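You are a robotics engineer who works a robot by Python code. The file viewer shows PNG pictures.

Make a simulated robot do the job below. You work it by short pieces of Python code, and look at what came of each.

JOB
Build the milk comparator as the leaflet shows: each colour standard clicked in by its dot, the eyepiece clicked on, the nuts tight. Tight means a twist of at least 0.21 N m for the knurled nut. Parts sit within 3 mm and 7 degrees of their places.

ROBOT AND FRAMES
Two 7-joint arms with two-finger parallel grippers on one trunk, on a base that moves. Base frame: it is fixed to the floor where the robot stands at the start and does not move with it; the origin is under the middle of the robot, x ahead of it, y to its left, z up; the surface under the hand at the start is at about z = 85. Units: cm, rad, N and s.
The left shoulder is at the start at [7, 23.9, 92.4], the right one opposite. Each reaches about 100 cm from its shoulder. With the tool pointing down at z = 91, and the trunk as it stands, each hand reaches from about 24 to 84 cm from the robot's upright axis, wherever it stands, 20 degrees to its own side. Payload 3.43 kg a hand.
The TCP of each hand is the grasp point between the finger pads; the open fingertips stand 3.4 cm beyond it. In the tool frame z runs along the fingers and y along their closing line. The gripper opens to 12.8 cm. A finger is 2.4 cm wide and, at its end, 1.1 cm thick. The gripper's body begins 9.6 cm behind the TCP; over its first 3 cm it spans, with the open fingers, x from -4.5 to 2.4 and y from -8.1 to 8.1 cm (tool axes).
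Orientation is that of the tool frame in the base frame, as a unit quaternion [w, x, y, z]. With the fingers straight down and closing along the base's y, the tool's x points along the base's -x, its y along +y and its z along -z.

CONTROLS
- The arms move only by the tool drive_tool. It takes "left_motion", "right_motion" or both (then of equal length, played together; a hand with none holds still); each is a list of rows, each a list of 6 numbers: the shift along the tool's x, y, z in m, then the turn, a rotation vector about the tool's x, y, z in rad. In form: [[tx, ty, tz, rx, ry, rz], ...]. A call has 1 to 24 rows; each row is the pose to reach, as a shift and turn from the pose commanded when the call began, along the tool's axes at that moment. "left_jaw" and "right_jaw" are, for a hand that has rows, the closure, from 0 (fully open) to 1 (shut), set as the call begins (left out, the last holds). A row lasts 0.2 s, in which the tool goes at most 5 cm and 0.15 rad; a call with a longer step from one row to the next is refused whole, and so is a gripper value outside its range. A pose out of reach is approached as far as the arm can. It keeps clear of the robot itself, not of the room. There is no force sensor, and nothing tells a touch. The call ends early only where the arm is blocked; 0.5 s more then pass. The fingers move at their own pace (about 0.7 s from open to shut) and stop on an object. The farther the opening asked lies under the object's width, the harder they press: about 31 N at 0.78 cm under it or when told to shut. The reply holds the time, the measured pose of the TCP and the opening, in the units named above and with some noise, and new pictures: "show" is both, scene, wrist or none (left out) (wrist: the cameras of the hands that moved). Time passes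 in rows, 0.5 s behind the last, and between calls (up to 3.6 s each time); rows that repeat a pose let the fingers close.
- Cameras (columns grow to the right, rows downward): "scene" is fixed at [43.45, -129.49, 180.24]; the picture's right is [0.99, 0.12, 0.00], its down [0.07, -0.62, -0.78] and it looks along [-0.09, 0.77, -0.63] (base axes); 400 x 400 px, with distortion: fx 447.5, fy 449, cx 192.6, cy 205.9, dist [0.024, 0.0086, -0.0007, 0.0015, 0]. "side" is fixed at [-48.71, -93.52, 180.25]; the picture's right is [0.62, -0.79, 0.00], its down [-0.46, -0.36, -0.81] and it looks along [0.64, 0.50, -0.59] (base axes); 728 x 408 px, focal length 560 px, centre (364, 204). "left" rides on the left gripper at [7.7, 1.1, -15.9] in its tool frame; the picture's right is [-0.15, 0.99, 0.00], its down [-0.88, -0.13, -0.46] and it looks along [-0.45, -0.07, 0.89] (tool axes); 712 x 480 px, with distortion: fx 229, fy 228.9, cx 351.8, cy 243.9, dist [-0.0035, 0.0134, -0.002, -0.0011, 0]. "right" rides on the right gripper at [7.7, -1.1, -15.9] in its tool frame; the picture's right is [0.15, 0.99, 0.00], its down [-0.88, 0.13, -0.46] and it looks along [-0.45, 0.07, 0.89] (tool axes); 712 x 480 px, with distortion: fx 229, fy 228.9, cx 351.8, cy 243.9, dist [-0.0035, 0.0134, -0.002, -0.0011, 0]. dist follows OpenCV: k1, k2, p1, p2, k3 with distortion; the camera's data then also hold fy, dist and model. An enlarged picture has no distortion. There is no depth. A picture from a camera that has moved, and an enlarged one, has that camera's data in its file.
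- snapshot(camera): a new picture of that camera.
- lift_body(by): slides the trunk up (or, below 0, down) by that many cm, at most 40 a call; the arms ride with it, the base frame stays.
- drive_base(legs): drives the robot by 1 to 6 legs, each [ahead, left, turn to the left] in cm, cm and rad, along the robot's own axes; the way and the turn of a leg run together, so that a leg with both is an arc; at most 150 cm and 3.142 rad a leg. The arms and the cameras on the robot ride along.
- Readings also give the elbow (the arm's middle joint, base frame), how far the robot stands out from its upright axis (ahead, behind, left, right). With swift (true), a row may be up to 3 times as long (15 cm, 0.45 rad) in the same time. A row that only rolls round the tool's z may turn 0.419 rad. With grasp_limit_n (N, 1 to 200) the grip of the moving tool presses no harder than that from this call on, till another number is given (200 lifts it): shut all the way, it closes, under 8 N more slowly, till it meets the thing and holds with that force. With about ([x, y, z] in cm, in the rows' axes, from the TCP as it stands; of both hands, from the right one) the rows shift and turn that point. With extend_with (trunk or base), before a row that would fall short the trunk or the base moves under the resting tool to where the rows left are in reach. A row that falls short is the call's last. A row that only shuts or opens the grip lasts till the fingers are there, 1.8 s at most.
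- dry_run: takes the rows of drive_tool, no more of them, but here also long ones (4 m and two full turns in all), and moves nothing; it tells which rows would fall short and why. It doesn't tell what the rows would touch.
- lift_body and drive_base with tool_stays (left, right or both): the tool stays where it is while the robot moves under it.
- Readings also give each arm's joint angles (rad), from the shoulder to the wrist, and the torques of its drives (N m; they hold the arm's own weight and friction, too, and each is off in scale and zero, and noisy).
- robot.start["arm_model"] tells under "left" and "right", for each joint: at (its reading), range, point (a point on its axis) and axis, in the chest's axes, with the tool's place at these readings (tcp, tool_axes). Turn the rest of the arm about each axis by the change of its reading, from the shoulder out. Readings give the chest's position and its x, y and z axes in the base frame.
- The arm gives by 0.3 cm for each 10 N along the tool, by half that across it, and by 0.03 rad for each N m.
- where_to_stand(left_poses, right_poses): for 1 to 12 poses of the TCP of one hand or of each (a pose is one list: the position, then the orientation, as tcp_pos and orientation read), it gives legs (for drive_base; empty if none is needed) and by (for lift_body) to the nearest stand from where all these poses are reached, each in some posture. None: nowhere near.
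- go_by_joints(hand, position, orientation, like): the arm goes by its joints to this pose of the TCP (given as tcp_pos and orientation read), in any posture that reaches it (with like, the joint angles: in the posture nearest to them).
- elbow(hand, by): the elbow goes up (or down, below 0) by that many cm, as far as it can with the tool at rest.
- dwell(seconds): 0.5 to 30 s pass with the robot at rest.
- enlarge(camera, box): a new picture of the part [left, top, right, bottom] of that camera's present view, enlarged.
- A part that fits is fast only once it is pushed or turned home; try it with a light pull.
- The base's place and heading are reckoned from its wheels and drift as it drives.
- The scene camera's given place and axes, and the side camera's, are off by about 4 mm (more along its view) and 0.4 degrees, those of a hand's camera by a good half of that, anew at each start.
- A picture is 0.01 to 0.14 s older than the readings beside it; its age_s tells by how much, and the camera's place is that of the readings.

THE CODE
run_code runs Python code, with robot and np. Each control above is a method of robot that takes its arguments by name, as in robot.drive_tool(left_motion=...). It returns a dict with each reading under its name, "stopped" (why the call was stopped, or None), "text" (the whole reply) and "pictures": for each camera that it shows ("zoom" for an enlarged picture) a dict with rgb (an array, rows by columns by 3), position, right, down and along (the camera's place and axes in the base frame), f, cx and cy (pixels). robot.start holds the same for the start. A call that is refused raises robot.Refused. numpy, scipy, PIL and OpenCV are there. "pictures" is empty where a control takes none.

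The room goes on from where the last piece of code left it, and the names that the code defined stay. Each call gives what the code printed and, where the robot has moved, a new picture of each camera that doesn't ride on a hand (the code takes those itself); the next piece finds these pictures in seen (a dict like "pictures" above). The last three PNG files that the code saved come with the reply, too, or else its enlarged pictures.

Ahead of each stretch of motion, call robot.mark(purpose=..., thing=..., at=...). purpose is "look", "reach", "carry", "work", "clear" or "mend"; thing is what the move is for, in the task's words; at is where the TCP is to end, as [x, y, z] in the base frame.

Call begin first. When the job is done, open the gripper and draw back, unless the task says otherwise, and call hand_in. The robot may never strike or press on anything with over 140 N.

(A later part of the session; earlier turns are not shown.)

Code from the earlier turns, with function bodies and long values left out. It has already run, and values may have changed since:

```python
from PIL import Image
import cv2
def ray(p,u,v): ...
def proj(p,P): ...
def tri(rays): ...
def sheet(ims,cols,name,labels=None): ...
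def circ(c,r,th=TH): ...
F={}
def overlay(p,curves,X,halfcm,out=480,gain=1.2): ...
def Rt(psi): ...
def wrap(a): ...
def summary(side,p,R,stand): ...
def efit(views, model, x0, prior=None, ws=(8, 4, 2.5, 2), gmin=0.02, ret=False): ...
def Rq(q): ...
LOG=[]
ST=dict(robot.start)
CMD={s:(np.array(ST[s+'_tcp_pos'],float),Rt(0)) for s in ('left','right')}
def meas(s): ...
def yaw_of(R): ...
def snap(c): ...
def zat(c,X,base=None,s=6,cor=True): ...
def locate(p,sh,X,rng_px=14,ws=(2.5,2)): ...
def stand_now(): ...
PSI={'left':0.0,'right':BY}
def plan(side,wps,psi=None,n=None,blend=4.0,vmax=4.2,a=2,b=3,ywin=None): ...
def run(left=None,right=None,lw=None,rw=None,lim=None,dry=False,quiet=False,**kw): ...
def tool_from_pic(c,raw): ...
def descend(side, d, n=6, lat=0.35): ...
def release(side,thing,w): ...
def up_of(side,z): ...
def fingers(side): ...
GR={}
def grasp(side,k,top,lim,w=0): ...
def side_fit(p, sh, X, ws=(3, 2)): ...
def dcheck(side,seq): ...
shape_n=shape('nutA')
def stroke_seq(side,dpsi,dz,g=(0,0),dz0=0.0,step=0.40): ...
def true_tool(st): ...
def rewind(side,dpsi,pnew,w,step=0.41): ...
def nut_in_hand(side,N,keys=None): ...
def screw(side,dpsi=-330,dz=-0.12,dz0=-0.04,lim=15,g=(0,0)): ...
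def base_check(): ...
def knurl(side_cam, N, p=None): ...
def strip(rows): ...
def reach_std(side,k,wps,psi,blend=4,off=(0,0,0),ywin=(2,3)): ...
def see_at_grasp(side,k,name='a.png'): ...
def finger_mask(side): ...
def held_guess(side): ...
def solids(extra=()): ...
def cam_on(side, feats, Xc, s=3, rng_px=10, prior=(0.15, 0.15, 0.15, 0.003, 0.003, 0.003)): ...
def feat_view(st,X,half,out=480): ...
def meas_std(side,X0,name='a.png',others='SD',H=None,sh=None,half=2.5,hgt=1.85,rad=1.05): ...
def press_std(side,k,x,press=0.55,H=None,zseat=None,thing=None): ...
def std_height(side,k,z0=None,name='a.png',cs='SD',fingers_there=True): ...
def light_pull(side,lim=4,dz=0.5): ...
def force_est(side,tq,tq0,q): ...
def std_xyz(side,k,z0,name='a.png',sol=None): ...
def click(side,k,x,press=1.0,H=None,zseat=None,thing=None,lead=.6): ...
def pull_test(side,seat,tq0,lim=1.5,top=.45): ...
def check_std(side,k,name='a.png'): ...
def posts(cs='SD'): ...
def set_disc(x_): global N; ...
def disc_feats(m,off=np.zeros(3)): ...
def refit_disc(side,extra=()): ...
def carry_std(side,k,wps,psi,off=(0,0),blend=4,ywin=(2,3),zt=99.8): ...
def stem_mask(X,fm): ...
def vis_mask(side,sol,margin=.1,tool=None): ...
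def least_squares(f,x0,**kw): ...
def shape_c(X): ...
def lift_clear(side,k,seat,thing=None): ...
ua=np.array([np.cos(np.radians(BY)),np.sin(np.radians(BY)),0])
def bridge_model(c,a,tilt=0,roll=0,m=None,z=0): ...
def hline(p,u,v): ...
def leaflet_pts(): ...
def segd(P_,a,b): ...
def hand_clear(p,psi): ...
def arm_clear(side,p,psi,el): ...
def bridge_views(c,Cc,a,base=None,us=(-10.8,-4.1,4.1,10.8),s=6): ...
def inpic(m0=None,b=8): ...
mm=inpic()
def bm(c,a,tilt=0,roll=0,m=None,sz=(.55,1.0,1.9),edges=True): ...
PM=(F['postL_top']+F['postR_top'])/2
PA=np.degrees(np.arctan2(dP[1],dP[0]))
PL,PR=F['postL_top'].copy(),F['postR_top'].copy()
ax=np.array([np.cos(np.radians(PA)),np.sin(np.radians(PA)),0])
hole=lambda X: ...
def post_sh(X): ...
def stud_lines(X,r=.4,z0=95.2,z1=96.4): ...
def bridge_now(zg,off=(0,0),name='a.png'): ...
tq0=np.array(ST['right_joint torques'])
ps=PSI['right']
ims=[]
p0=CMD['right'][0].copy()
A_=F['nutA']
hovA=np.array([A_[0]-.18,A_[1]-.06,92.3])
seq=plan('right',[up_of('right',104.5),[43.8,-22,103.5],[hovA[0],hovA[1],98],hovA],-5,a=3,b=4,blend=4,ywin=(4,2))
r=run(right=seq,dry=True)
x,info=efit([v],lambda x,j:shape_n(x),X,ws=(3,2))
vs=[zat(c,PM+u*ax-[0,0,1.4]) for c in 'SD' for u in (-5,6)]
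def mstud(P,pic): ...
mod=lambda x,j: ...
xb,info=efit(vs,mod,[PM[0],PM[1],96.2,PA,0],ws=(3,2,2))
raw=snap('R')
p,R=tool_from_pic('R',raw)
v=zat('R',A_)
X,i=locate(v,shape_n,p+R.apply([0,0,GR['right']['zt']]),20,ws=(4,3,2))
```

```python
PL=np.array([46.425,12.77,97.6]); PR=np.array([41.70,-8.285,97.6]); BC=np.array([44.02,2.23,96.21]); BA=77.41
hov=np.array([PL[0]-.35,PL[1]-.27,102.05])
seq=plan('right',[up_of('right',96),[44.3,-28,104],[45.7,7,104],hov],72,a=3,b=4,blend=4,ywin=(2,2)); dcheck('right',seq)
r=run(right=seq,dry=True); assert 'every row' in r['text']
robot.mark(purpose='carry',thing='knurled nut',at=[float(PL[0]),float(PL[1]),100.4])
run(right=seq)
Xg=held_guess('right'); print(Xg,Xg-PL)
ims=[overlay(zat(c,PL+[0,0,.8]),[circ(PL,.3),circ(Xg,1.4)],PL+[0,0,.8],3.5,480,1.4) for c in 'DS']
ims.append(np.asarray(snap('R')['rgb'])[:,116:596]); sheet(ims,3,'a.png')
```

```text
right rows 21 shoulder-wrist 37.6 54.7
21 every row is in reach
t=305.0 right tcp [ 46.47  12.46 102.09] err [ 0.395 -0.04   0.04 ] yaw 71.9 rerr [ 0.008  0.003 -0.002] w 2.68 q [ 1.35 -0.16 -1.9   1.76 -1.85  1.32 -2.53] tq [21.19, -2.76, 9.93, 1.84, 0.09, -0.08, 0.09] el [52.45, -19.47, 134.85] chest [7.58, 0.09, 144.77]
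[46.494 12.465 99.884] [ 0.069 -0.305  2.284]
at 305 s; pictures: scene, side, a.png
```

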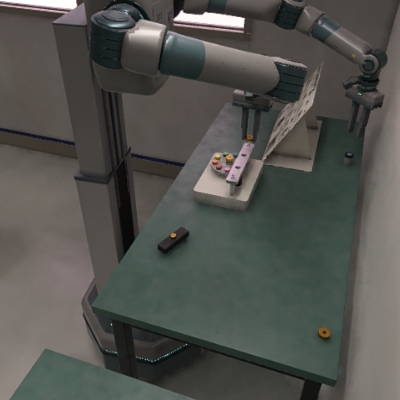

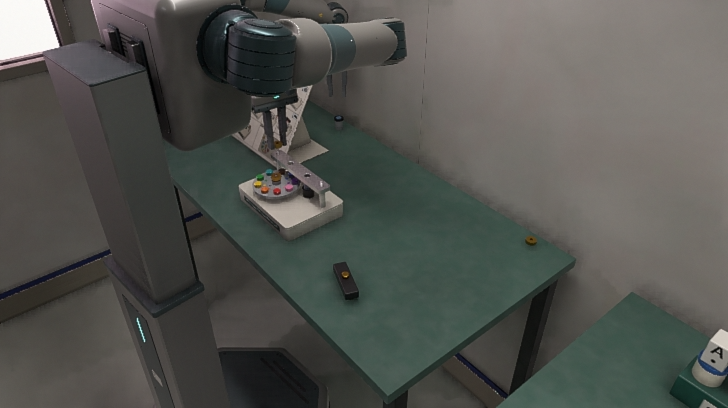

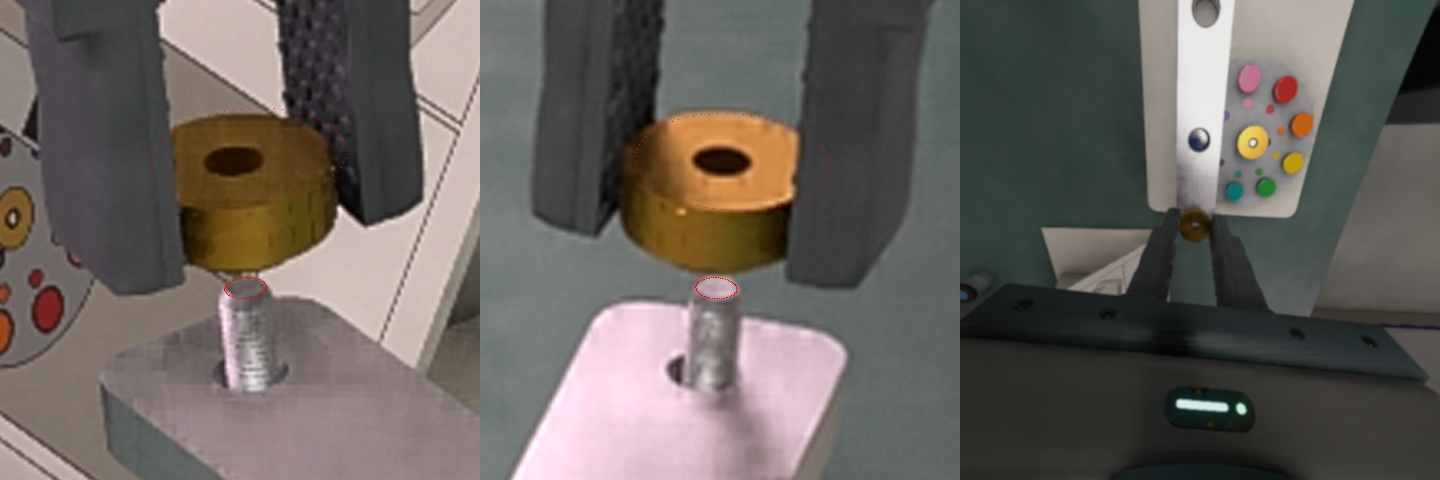

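```python
bore=lambda X:[('circ',circ(X,.42),None)]
def nut_tri(Xg,P_,cs='DS',name='a.png',rng=18,show=True):
    rs=[];vs=[]
    for c in cs:
        v=zat(c,Xg-[0,0,1]); X,i=locate(v,bore,Xg,rng,ws=(2.5,2,1.5)); rs.append(ray(v,*proj(v,X)[0])); vs.append((v,X)); print(' ',c,(X-P_).round(3),i['med'],i['inl'])
    X,e=tri(rs) if len(rs)>1 else (vs[0][1],0); print('nut',X.round(3),(X-P_).round(3),e)
    if show: sheet([overlay(v,[circ(X,.42),circ(X,1.4),circ(P_,.3)],X-[0,0,1],3,480,1.4) for v,_ in vs],len(vs),name)
    return X
Xn=nut_tri(Xg,PL)
# the disc nut by the same method, as a check of the two cameras
for c in 'DS':
    v=zat(c,PL); X,i=locate(v,lambda X:[('circ',circ(X,.3),None)],PL,0,ws=(2.5,2,1.5)); print('stud',c,X-PL,i['inl'])
```

```text
D [-0.176 -0.234  2.284] 0.09 1.0
  S [-0.081 -0.307  2.284] 0.21 1.0
nut [46.349 12.646 99.79 ] [-0.076 -0.124  2.19 ] [0.009, 0.009]
stud D [0.039 0.014 0.   ] 0.79
stud S [0.002 0.015 0.   ] 1.0
at 305 s; pictures: a.png
```

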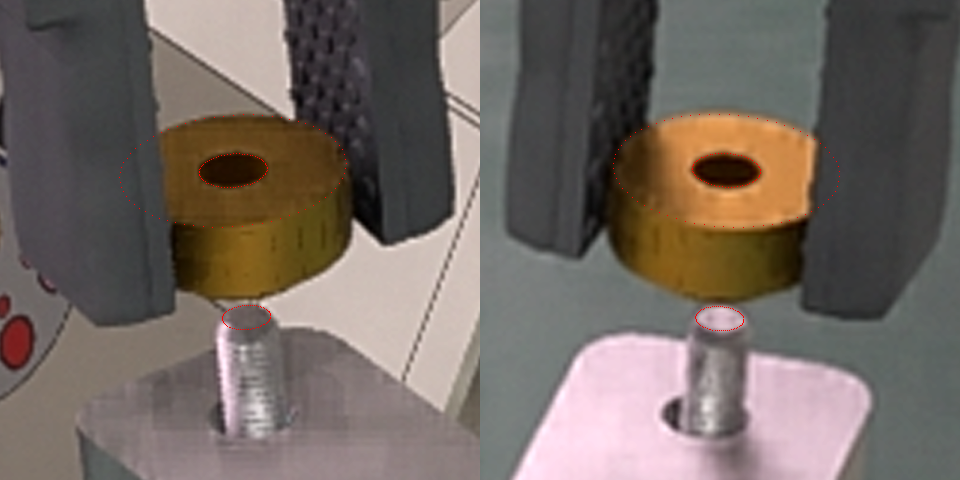

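```python
tq0=np.array(ST['right_joint torques']); p0=CMD['right'][0].copy(); ps=PSI['right']; d=np.array([.075,.105,0])
run(right=[(p0+d*min(1,.7+.3*i)+[0,0,z],ps) for i,z in enumerate((-.25,-.55,-.85,-1.2,-1.5,-1.72))])
print(force_est('right',ST['right_joint torques'],tq0,ST['right_joint angles']).round(1))
Xn=nut_tri(PL+[0,0,.5],PL,rng=12)
```

```text
t=306.6 right tcp [ 46.55  12.67 100.45] err [0.4   0.065 0.12 ] yaw 72.0 rerr [0.008 0.003 0.   ] w 2.72 q [ 1.33 -0.17 -1.92  1.73 -1.87  1.31 -2.54] tq [21.1, -2.08, 9.17, 1.12, -0.17, 0.3, 0.07] el [52.31, -19.51, 133.88] chest [7.55, 0.14, 144.77]
[-1.4  0.8  1.5]
  D [0.014 0.025 0.5  ] 0.12 1.0
  S [0.004 0.    0.5  ] 0.19 1.0
nut [46.43  12.783 98.101] [0.005 0.013 0.501] [0.007, 0.007]
at 307 s; pictures: scene, side, a.png
```

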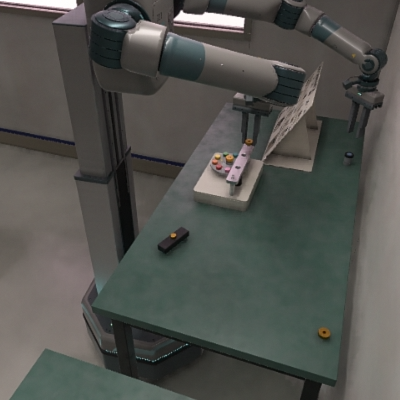

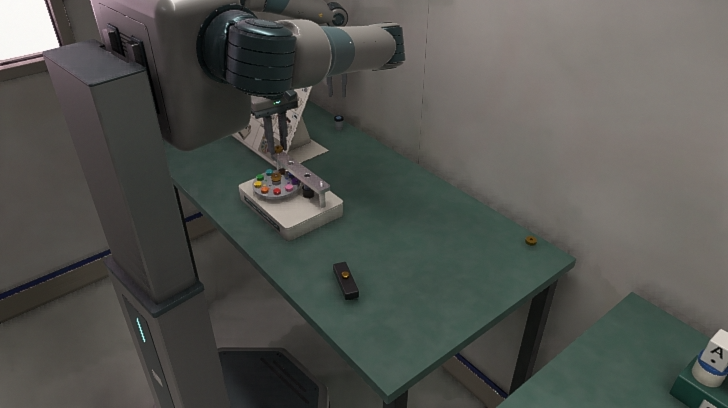

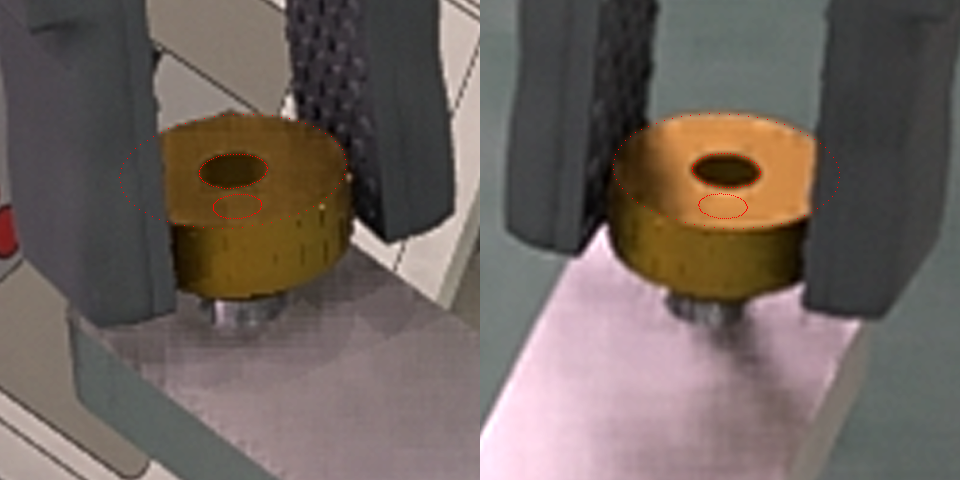

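```python
print(min(hand_clear(CMD['right'][0],y) for y in range(0,360,15)))
s1=stroke_seq('right',-305,-.106,dz0=-.06); r=run(right=s1,dry=True); assert 'every row' in r['text']
robot.mark(purpose='work',thing='knurled nut',at=[float(PL[0]),float(PL[1]),100.0])
run(right=s1)
print(force_est('right',ST['right_joint torques'],tq0,ST['right_joint angles']).round(1))
Xn=nut_tri(PL+[0,0,.4],PL,rng=6)
```

```text
7.962930033530586
15 every row is in reach
t=310.1 right tcp [ 46.45  12.75 100.32] err [0.3   0.145 0.156] yaw 126.9 rerr [ 0.005  0.002 -0.001] w 2.73 q [ 0.84 -0.11 -1.44  1.72 -2.28  1.84  2.49] tq [17.87, -5.78, 6.87, 4.16, -0.25, -0.01, 0.15] el [43.57, -20.45, 116.94] chest [7.39, 0.02, 145.1]
[ 1.  -0.3  2.1]
  D [ 0.488 -0.002  0.4  ] 0.14 0.88
  S [-0.226 -0.641  0.4  ] 0.47 0.72
nut [46.235 11.95  98.358] [-0.19  -0.82   0.758] [0.223, 0.223]
at 310 s; pictures: scene, side, a.png
```

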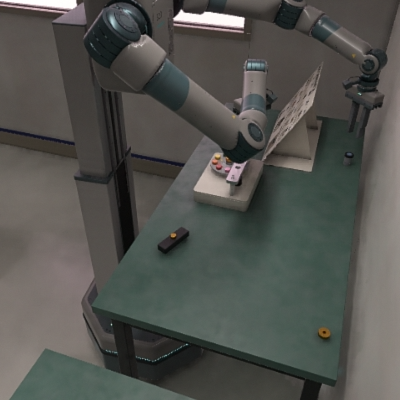

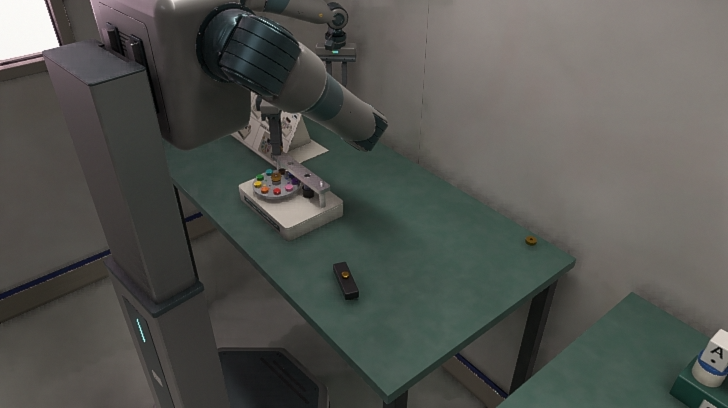

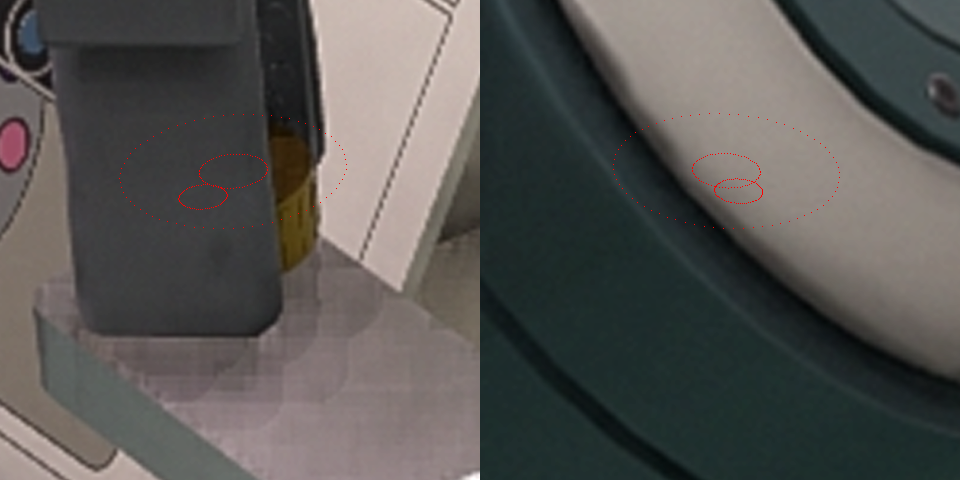

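```python
print(CMD['right'][0],PSI['right'])
rewind('right',318,CMD['right'][0]+[0,0,.1],3.9)
Xn=nut_tri(PL+[0,0,.4],PL,rng=6)
def nut_tool(side,Xn):
    c='L' if side=='left' else 'R'; raw=snap(c); p,R=tool_from_pic(c,raw); v=zat(c,p+R.apply([0,0,2.3]))
    X,i=locate(v,shape_n,Xn,22,ws=(4,3,2)); x,info=efit([v],lambda x,j:shape_n(x),X,ws=(3,2))
    print('nut in tool',R.inv().apply(X-p),i['med'],i['inl'],'by size',R.inv().apply(x-p),info['med'],'base shift',X-p,'z cmd-top',CMD[side][0][2]-Xn[2]); return R.inv().apply(X-p),R
g,R=nut_tool('right',Xn)
```

```text
[ 46.15   12.605 100.164] -233.0
t=314.0 right tcp [ 46.39  12.55 100.34] err [ 0.24  -0.055  0.076] yaw 85.1 rerr [0.    0.003 0.001] w 3.92 q [ 1.47 -0.23 -2.07  1.73 -1.76  1.12 -2.72] tq [20.62, -1.02, 9.45, 0.73, 0.09, -0.15, 0.08] el [53.0, -17.16, 139.43] chest [7.52, 0.19, 144.9]
  D [0.007 0.009 0.4  ] 0.12 0.98
  S [ 0.008 -0.017  0.4  ] 0.18 1.0
nut [46.435 12.78  97.991] [0.01  0.01  0.391] [0.006, 0.006]
nut in tool [-0.187  0.059  2.433] 0.59 0.74 by size [-0.207  0.062  2.482] 0.64 base shift [-0.055  0.195 -2.432] z cmd-top 2.2726625781144776
at 314 s; pictures: scene, side, a.png
```

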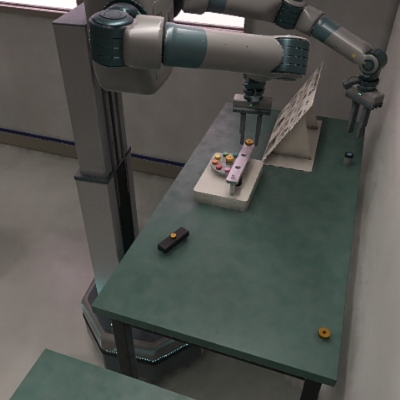

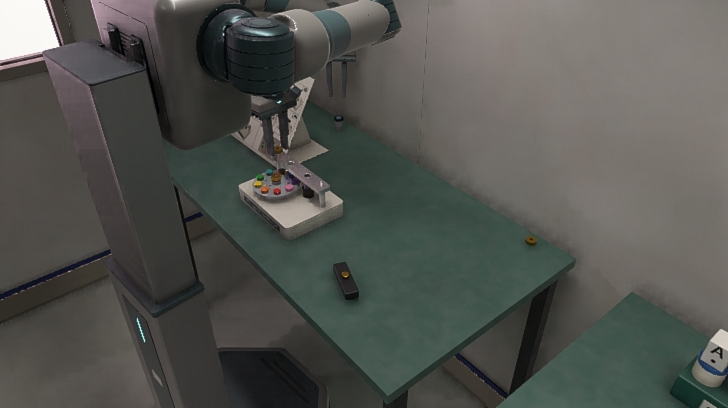

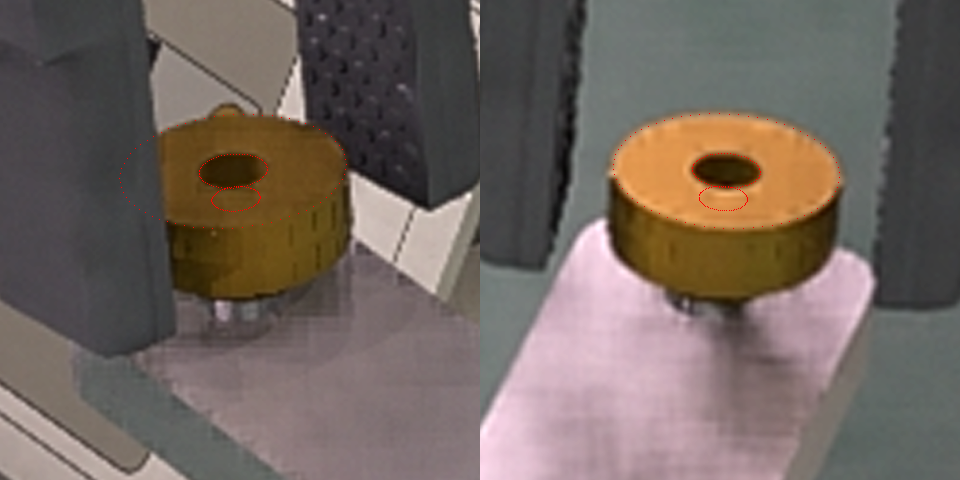

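```python
def cycle(side,neutral,pre,dpsi,dz,dz0=-.05,lim=15,back=None,boff=(0,0,0),w=3.9):
    ps0=PSI[side]; p0=CMD[side][0]+np.array(pre,float)
    run(**{side:[(p0,ps0)],side[0]+'w':0},lim=lim,quiet=True); tq0=np.array(ST[side+'_joint torques'])
    s=stroke_seq(side,dpsi,dz,dz0=dz0); dn=np.array([neutral[0]-p0[0],neutral[1]-p0[1],0])
    s=[(p+dn*min(1,(i+1)/4),y) for i,(p,y) in enumerate(s)]
    run(**{side:s}); print('  tq7',tq0[6],ST[side+'_joint torques'][6],'yaw lag',wrap(np.radians(yaw_of(meas(side)[1])-PSI[side])).round(4),'F',force_est(side,ST[side+'_joint torques'],tq0,ST[side+'_joint angles']).round(1))
    if back is not None: rewind(side,back,CMD[side][0]+np.array(boff,float),w)
NEU=np.array([46.16,12.63])
cycle('right',NEU,[0,.16,0],-335,-.116,dz0=-.08,back=335,boff=(0,.13,.08))
Xn=nut_tri(PL+[0,0,.28],PL,rng=6); g,R=nut_tool('right',Xn)
```

```text
t=318.8 right tcp [ 46.42  12.55 100.26] err [ 0.26  -0.08   0.192] yaw 110.0 rerr [ 0.002  0.003 -0.001] w 2.68 q [ 0.82 -0.12 -1.42  1.72 -2.31  1.86  2.77] tq [17.98, -6.28, 8.07, 3.69, -0.86, 0.18, 0.16] el [42.83, -20.48, 116.62] chest [7.39, 0.02, 144.89]
  tq7 0.05 0.16 yaw lag -0.0009 F [-0.3 -1.1 -3.3]
t=323.0 right tcp [ 46.59  12.85 100.24] err [0.43  0.09  0.092] yaw 85.1 rerr [ 0.004 -0.004  0.001] w 3.87 q [ 1.48 -0.24 -2.08  1.72 -1.76  1.1  -2.71] tq [21.0, -1.77, 8.97, 1.13, -0.07, -0.05, 0.12] el [52.78, -16.54, 139.62] chest [7.49, 0.08, 144.85]
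  D [0.013 0.027 0.28 ] 0.28 0.96
  S [ 0.011 -0.016  0.28 ] 0.3 0.92
nut [46.438 12.795 97.868] [0.013 0.025 0.268] [0.011, 0.011]
nut in tool [-0.002  0.179  2.377] 0.59 0.77 by size [-0.014  0.182  2.41 ] 0.59 base shift [-0.175  0.025 -2.377] z cmd-top 2.279586226523122
at 323 s; pictures: scene, side, a.png
```

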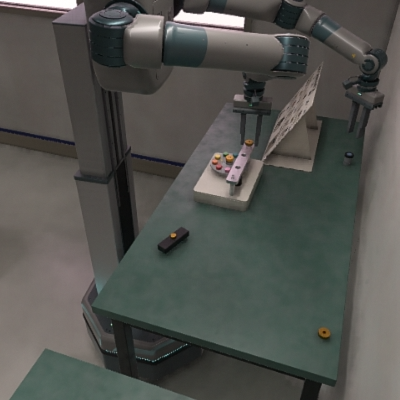

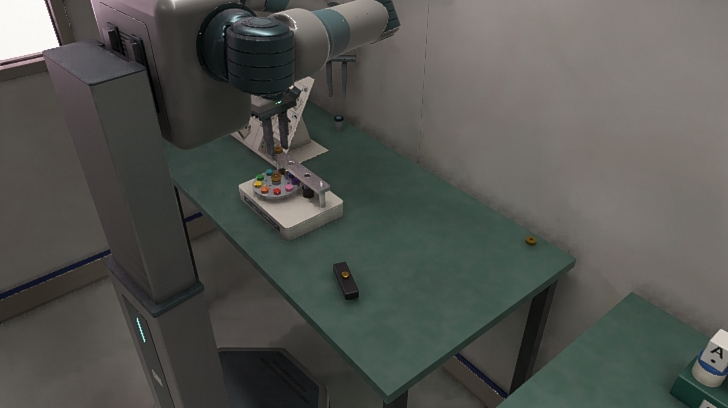

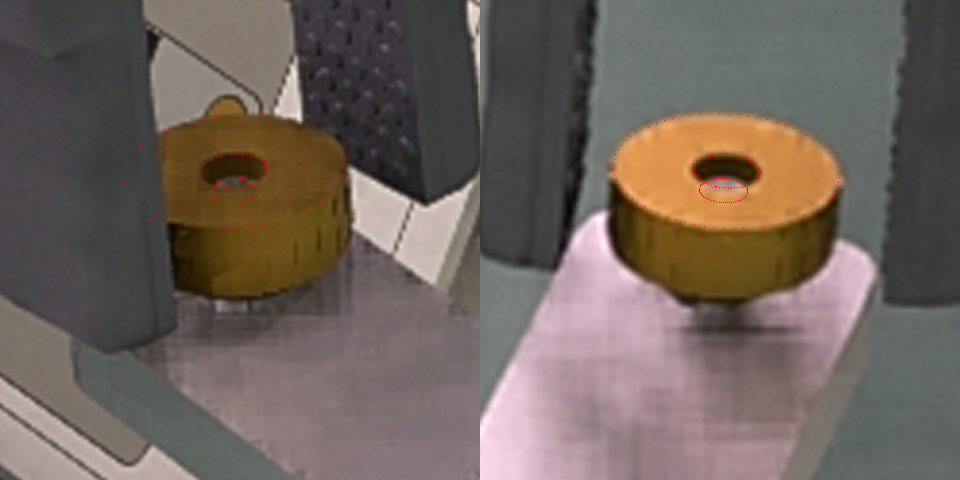

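```python
cycle('right',NEU,[-.07,0,0],-335,-.116,dz0=-.06,back=335,boff=(-.05,.13,.07))
Xn=nut_tri(PL+[0,0,.16],PL,rng=3); g,R=nut_tool('right',Xn)
```

```text
t=327.7 right tcp [ 46.61  12.83 100.11] err [0.45  0.2   0.138] yaw 110.0 rerr [ 0.001  0.002 -0.001] w 2.66 q [ 0.84 -0.11 -1.45  1.72 -2.29  1.83  2.79] tq [17.38, -6.26, 7.5, 3.94, -0.58, 0.28, 0.15] el [43.55, -20.54, 117.11] chest [7.4, 0.11, 144.92]
  tq7 0.06 0.15 yaw lag -0.0009 F [ 1.1  1.6 -2.3]
t=331.9 right tcp [ 46.56  12.83 100.06] err [0.45  0.07  0.018] yaw 85.0 rerr [ 0.003 -0.    -0.   ] w 3.85 q [ 1.48 -0.24 -2.08  1.72 -1.75  1.1  -2.72] tq [20.07, -0.86, 9.41, 0.84, 0.04, -0.05, 0.08] el [52.66, -16.53, 139.8] chest [7.58, 0.01, 144.92]
  D [0.009 0.012 0.16 ] 0.23 1.0
  S [-0.007  0.023  0.16 ] 0.14 1.0
nut [46.417 12.764 97.776] [-0.008 -0.006  0.176] [0.001, 0.001]
nut in tool [-0.009  0.051  2.358] 0.68 0.7 by size [-0.029  0.055  2.411] 0.77 base shift [-0.055  0.017 -2.358] z cmd-top 2.266184916706365
at 332 s; pictures: scene, side, a.png
```

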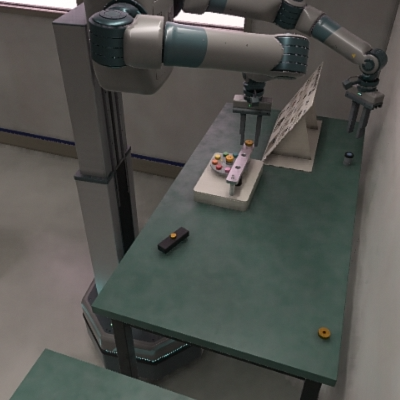

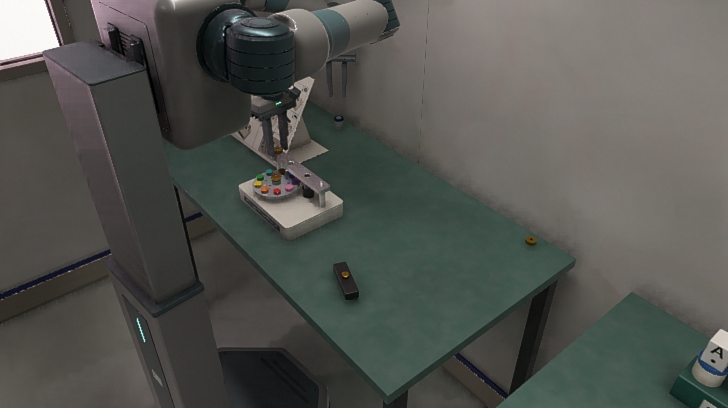

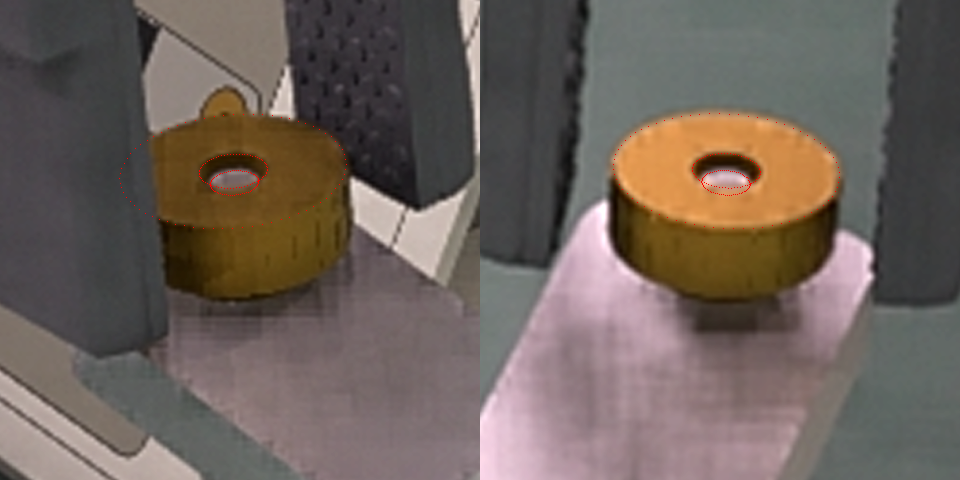

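```python
cycle('right',NEU,[0,0,0],-335,-.116,dz0=-.05,back=335,boff=(-.05,.13,.05))
Xn=nut_tri(PL+[0,0,.05],PL,rng=0); g,R=nut_tool('right',Xn)
for l,c in LOG:
    if 'left_joint torques' in l and 60<l['clock']<135 and abs(c['left'][0][0]-39.8)<.6 and abs(c['left'][0][1]-7.3)<.6: print(l['clock'],round(yaw_of(c['left'][1]),1),round(yaw_of(Rq(l['left_orientation'])),1),l['left_joint torques'][6],l['left_gripper_width'])
```

```text
t=336.7 right tcp [46.48 12.66 99.88] err [0.32  0.03  0.004] yaw 109.7 rerr [ 0.003  0.    -0.005] w 2.64 q [ 0.84 -0.11 -1.45  1.72 -2.29  1.82  2.79] tq [17.38, -6.46, 7.43, 3.79, -0.45, 0.16, 0.16] el [43.54, -20.49, 117.08] chest [7.48, 0.16, 145.17]
  tq7 0.14 0.16 yaw lag -0.0053 F [ 2.2 -0.3 -2.9]
t=340.9 right tcp [ 46.51  12.71 100.03] err [ 0.4   -0.05   0.104] yaw 85.2 rerr [ 0.006 -0.     0.004] w 3.86 q [ 1.48 -0.24 -2.09  1.72 -1.76  1.09 -2.71] tq [20.97, -1.51, 9.24, 1.25, 0.03, -0.08, 0.08] el [52.9, -16.47, 139.86] chest [7.51, 0.04, 145.12]
  D [0.036 0.044 0.05 ] 0.17 0.94
  S [-0.005  0.056  0.05 ] 0.12 1.0
nut [46.419 12.766 97.686] [-0.006 -0.004  0.086] [0.001, 0.001]
nut in tool [-0.047  0.114  2.358] 0.8 0.65 by size [-0.071  0.124  2.42 ] 0.98 base shift [-0.117  0.066 -2.358] z cmd-top 2.239792680527259
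83.6 -132.0 -132.2 -0.24 2.71
85.1 -132.0 -132.2 -0.25 2.71
85.7 -132.0 -132.2 -0.13 2.72
89.3 -72.0 -72.0 -0.22 2.67
93.6 -102.0 -102.0 -0.25 3.86
95.1 -102.0 -101.8 -0.29 2.67
99.0 -72.0 -71.7 -0.2 2.67
103.2 -102.0 -101.8 -0.26 3.84
103.9 -102.0 -101.9 -0.15 2.67
107.7 -72.0 -72.2 -0.26 2.66
111.9 -102.0 -101.9 -0.21 3.87
113.0 -102.0 -101.9 -0.29 2.68
116.7 -72.0 -71.9 -0.29 2.67
120.7 -112.0 -111.9 -0.11 3.85
121.9 -112.0 -111.9 -0.25 2.71
124.2 68.0 68.4 -0.42 2.72
124.7 68.0 68.4 -0.58 2.69
125.8 46.0 46.4 -0.5 2.64
127.1 26.0 26.8 -0.6 2.69
127.6 26.0 26.2 -0.23 3.99
at 341 s; pictures: scene, side, a.png
```

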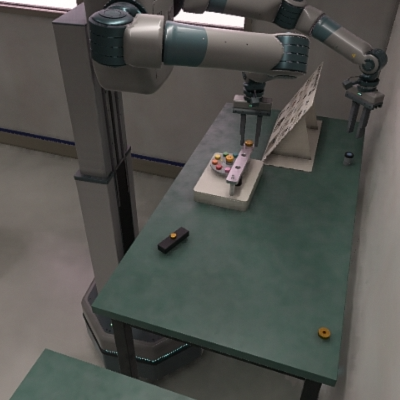

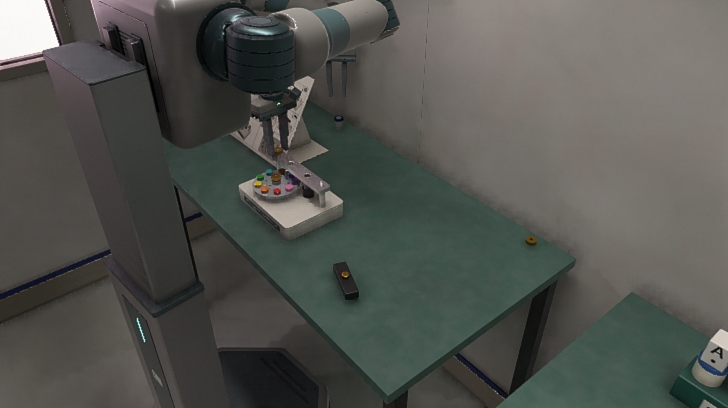

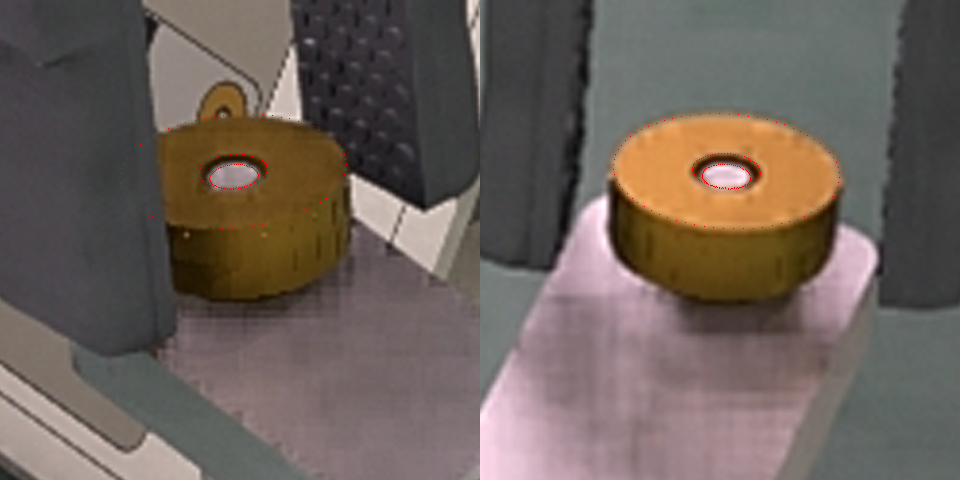

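```python
kn0=None
cycle('right',NEU,[-.04,.03,0],-190,-.05,dz0=-.03,lim=200)
```

```text
t=344.0 right tcp [46.62 12.66 99.96] err [0.46  0.03  0.114] yaw -104.7 rerr [0.006 0.002 0.005] w 2.71 q [ 1.22 -0.14 -1.83  1.72 -1.96  1.43  0.49] tq [19.22, -2.76, 8.92, 2.31, -0.04, 0.09, 0.44] el [50.63, -20.53, 129.58] chest [7.53, 0.08, 145.07]
  tq7 0.17 0.44 yaw lag 0.0052 F [ 0.6  1.7 -0.5]
at 344 s; pictures: scene, side
```

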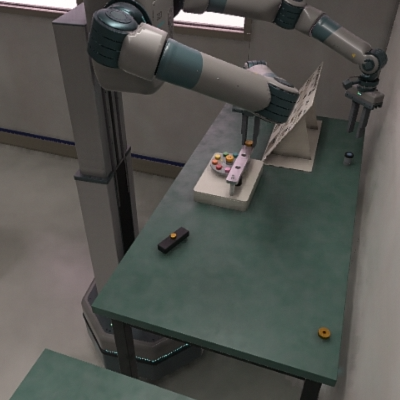

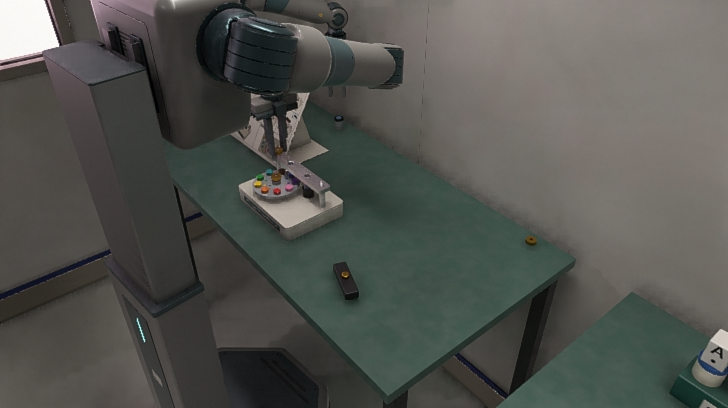

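```python
NL=PL+[0,0,.01]
def knurl_pic(cs,N_):
    return {c:knurl(c,N_,zat(c,N_-[0,0,.5])) for c in cs}
def knurl_cmp(k0,k1):
    ims=[]
    for c in k0:
        for k in (k0,k1):
            r=k[c][1]; r=r-cv2.GaussianBlur(r,(0,0),12); ims.append(np.repeat(np.clip(128+r*10,0,255).astype('uint8'),5,0))
    A=np.concatenate([np.vstack([a,np.zeros((4,a.shape[1]),'uint8')]) for a in ims]); Image.fromarray(cv2.resize(A,None,fx=2.4,fy=1.5)).save('b.png')
k0=knurl_pic('DS',NL); a0=[overlay(zat(c,NL),[],NL-[0,0,.5],2.5,400,1.7) for c in 'DSR']
run(right=stroke_seq('right',-22,0)); print(ST['right_joint torques'][6],wrap(np.radians(yaw_of(meas('right')[1])-PSI['right'])))
k1=knurl_pic('DS',NL); a1=[overlay(zat(c,NL),[],NL-[0,0,.5],2.5,400,1.7) for c in 'DSR']
sheet(a0+a1,3,'a.png'); knurl_cmp(k0,k1)
```

```text
t=344.9 right tcp [46.55 12.56 99.99] err [ 0.39  -0.07   0.144] yaw -126.3 rerr [0.002 0.005 0.013] w 2.65 q [ 1.17 -0.13 -1.78  1.72 -1.99  1.48  0.85] tq [20.33, -3.18, 10.29, 1.88, -0.43, 0.03, 0.58] el [50.03, -20.88, 127.84] chest [7.53, 0.08, 145.06]
0.58 0.013008795145173835
at 345 s; pictures: scene, side, a.png, b.png
```

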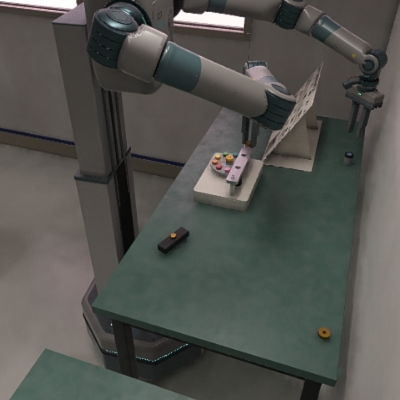

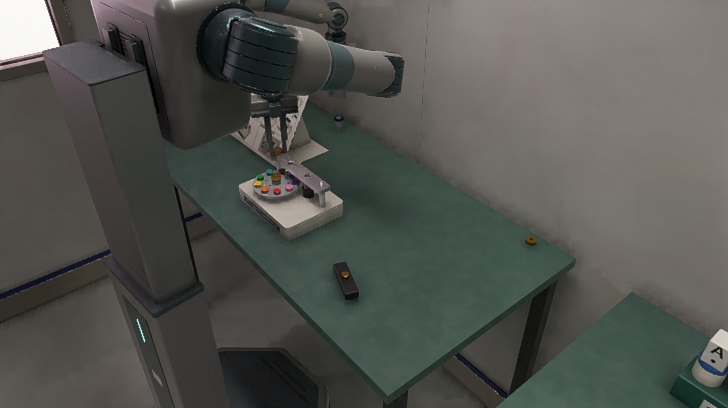

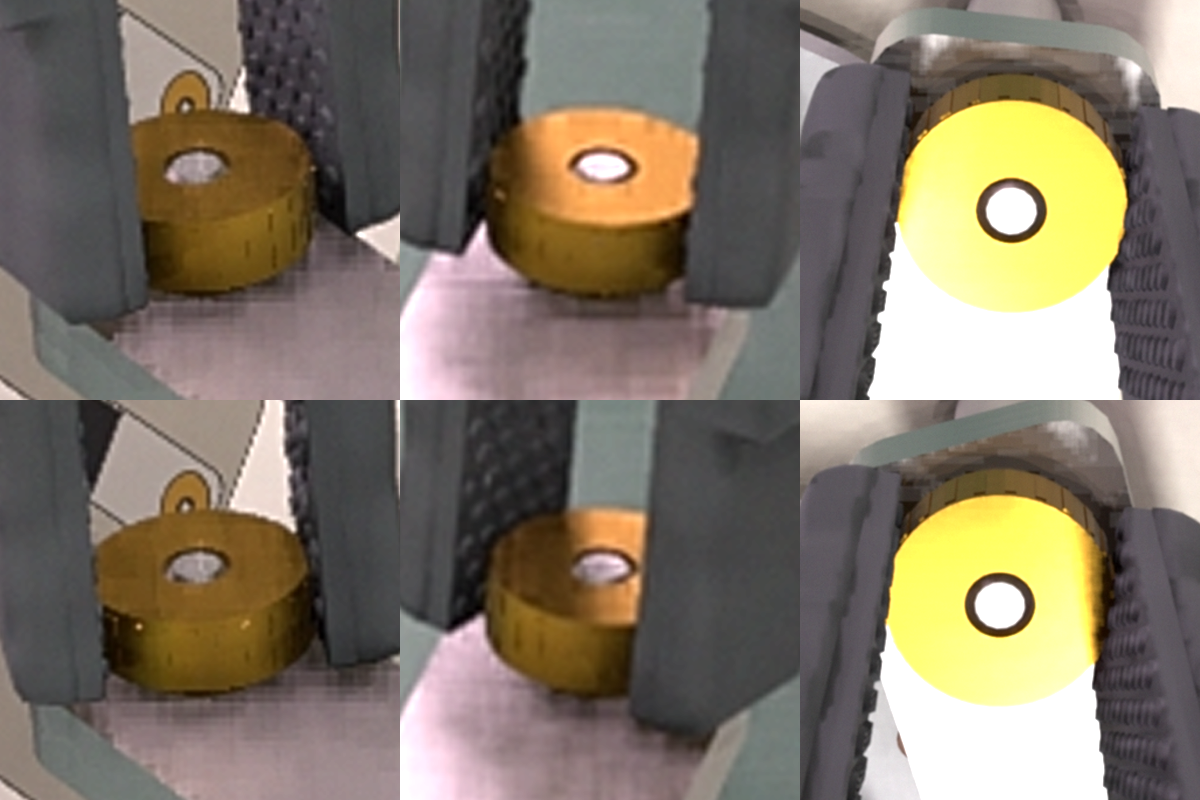

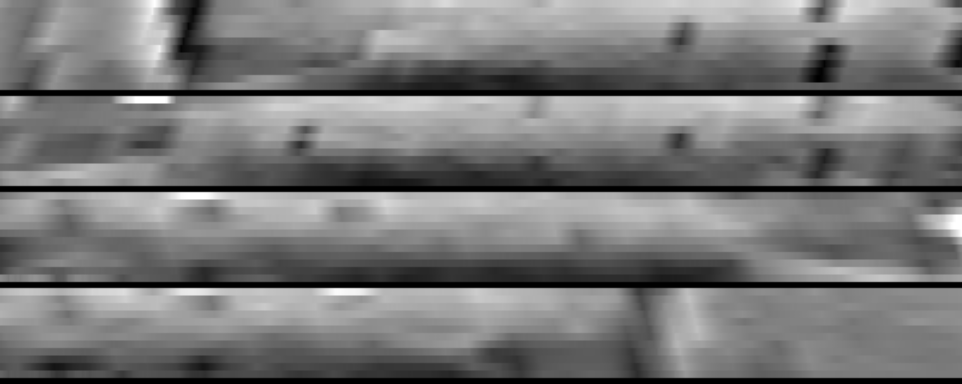

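```python
B_=F['nutB']
for yw in (-13,-25,-35,-45): print(yw,summary('right',B_+[0,0,2.35],Rt(yw),stand_now()),'|',summary('right',B_+[0,0,8],Rt(yw),stand_now()))
print(ua,86.3-B_[:2]@ua[:2])
hovB=np.array([B_[0]-.25,B_[1]-.05,92.3])
seq=plan('right',[up_of('right',105.5),[57,-30,103],[hovB[0]-1,hovB[1]+.2,98],hovB],-32,a=3,b=4,blend=4,ywin=(3,6)); dcheck('right',seq)
for q,ps_ in seq:
    T=Rt(ps_).apply([[x,y,0] for x,y in ((-4.5,8.1),(-4.5,-8.1),(2.4,8.1),(2.4,-8.1),(10.2,3),(10.2,-3))])+q
    T2=Rt(ps_).apply([[x,y,0] for x,y in ((-4.5,4),(-4.5,-4),(2.4,6.3),(2.4,-6.3),(-2.4,6.3),(-2.4,-6.3),(10.2,3),(10.2,-3))])+q
    print(q.round(1),round(ps_,1),round(86.3-(T[:,:2]@ua[:2]).max(),1),round(86.3-(T2[:,:2]@ua[:2]).max(),1))
r=run(right=seq+[(hovB-[0,0,3.5],-32)],dry=True)
```

```text
-13 A n=38 m=0.47 q=[1.3 0.1 2.1 0.8 1.5 1.  2.3] el=[ 47. -30. 130.] | A n=44 m=0.42 q=[0.9 0.  1.  1.  2.4 1.6 2.4] el=[ 42. -28. 120.]
-25 A n=49 m=0.47 q=[1.3 0.1 2.1 0.8 1.5 1.  2.5] el=[ 47. -30. 130.] | A n=49 m=0.41 q=[1.4 0.  2.1 1.  1.5 1.  2.4] el=[ 48. -27. 135.]
-35 A n=50 m=0.44 q=[ 1.1  0.7 -1.6  0.8 -1.6  1.  -2.6] el=[ 37. -50. 129.] | A n=50 m=0.53 q=[ 1.2  0.8 -1.6  1.  -1.6  1.1 -2.5] el=[ 36. -53. 133.]
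-45 A n=44 m=0.61 q=[ 1.1  0.7 -1.6  0.8 -1.6  1.  -2.4] el=[ 37. -50. 129.] | A n=46 m=0.71 q=[ 1.2  0.8 -1.6  1.  -1.6  1.1 -2.3] el=[ 36. -53. 133.]
[ 0.976 -0.219  0.   ] 7.846648877028329
right rows 24 shoulder-wrist 46.3 71.3
[ 46.2  12.6 100.9] -127.0 35.7 37.1
[ 46.2  12.5 102.9] -127.0 35.6 37.0
[ 46.7  10.5 104.8] -127.0 34.7 36.1
[ 47.7   6.7 105.1] -123.6 32.8 34.5
[ 48.7   2.8 104.9] -116.8 31.0 32.7
[ 49.7  -1.1 104.7] -110.0 29.3 31.0
[ 50.7  -5.  104.5] -103.2 27.7 29.4
[ 51.6  -8.9 104.2] -96.5 25.4 27.4
[ 52.6 -12.8 104. ] -89.7 23.2 25.5
[ 53.6 -16.7 103.8] -82.9 21.2 23.6
[ 54.6 -20.6 103.6] -76.1 19.2 21.8
[ 55.6 -24.5 103.3] -69.3 17.4 20.1
[ 56.6 -28.4 103. ] -62.5 15.7 18.5
[ 57.8 -32.2 102.6] -55.8 14.1 16.8
[ 59.  -36.  101.9] -49.0 12.5 14.9
[ 60.2 -39.8 101.2] -42.2 10.9 13.0
[ 61.4 -43.6 100.6] -35.4 9.5 11.1
[ 62.7 -47.3  99.9] -32.0 7.9 9.2
[ 63.9 -51.1  99.2] -32.0 5.8 7.2
[ 65.1 -54.9  98.5] -32.0 3.8 5.2
[ 66.1 -57.4  96.9] -32.0 2.3 3.6
[ 66.7 -58.1  94.7] -32.0 1.6 2.9
[ 67.  -58.1  93.1] -32.0 1.3 2.7
[ 67.1 -58.2  92.3] -32.0 1.1 2.5
25 every row is in reach
at 345 s; pictures: scene, side
```

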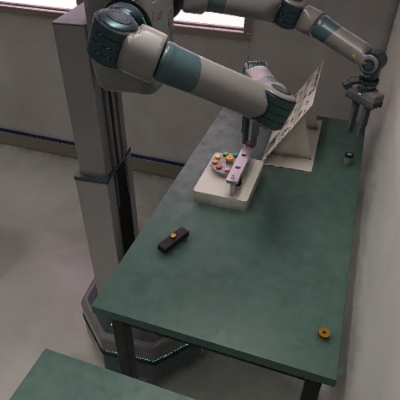

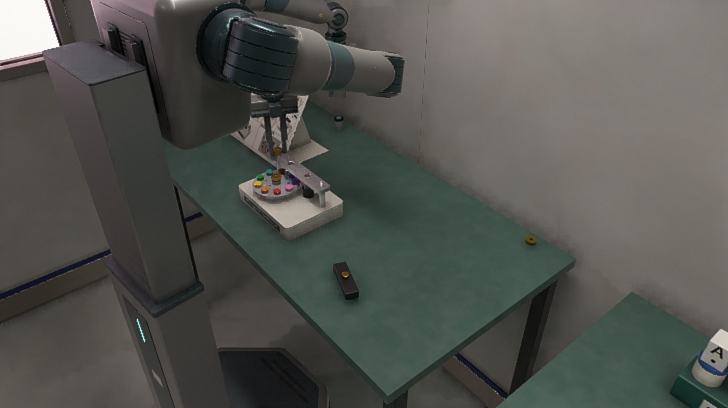

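```python
seq=plan('right',[up_of('right',105.5),[57,-30,103],[hovB[0]-1,hovB[1]+.2,98],hovB],-28,a=3,b=4,blend=4,ywin=(3,6)); print(len(seq))
r=run(right=seq,dry=True); assert 'every row' in r['text']
release('right','knurled nut',4.6); print('wrist torque, free',ST['right_joint torques'][6])
robot.mark(purpose='reach',thing='knurled nut',at=[float(B_[0]),float(B_[1]),88.75])
run(right=seq)
raw=snap('R'); p,R=tool_from_pic('R',raw); v=zat('R',B_)
X,i=locate(v,shape_n,B_+[0,0,.05],24,ws=(4,3,2)); x,info=efit([v],lambda x,j:shape_n(x),X,ws=(3,2)); print(X-B_,i['med'],i['inl'],'by size',x-B_,info['med'],info['inl'],'d',X-p,x-p,'tool',R.inv().apply(X-p))
sheet([overlay(v,[circ(X,1.4)]+fingers('right'),X,3,480,1.2)]+[overlay(zat(c,B_+[0,0,1.5]),fingers('right')+[circ(B_,1.4)],B_+[0,0,1.5],4,480,1.6) for c in 'SD'],3,'a.png')
```

```text
24
24 every row is in reach
wrist torque, free 0.07
t=351.1 right tcp [ 67.41 -58.31  92.15] err [ 0.299 -0.144 -0.15 ] yaw -28.2 rerr [ 0.001 -0.002 -0.004] w 4.65 q [ 1.25  0.78 -1.87  0.94 -1.44  1.01 -2.61] tq [23.06, 4.89, 6.67, -0.98, -0.04, -0.2, 0.15] el [37.91, -56.25, 133.58] chest [7.53, -0.3, 144.66]
[ 0.03  -0.112  0.05 ] 0.48 0.89 by size [-0.021 -0.099  0.193] 0.37 0.98 d [ 0.071  0.094 -5.753] [ 0.02   0.107 -5.61 ] tool [-0.028  0.093  5.754]
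at 351 s; pictures: scene, side, a.png
```

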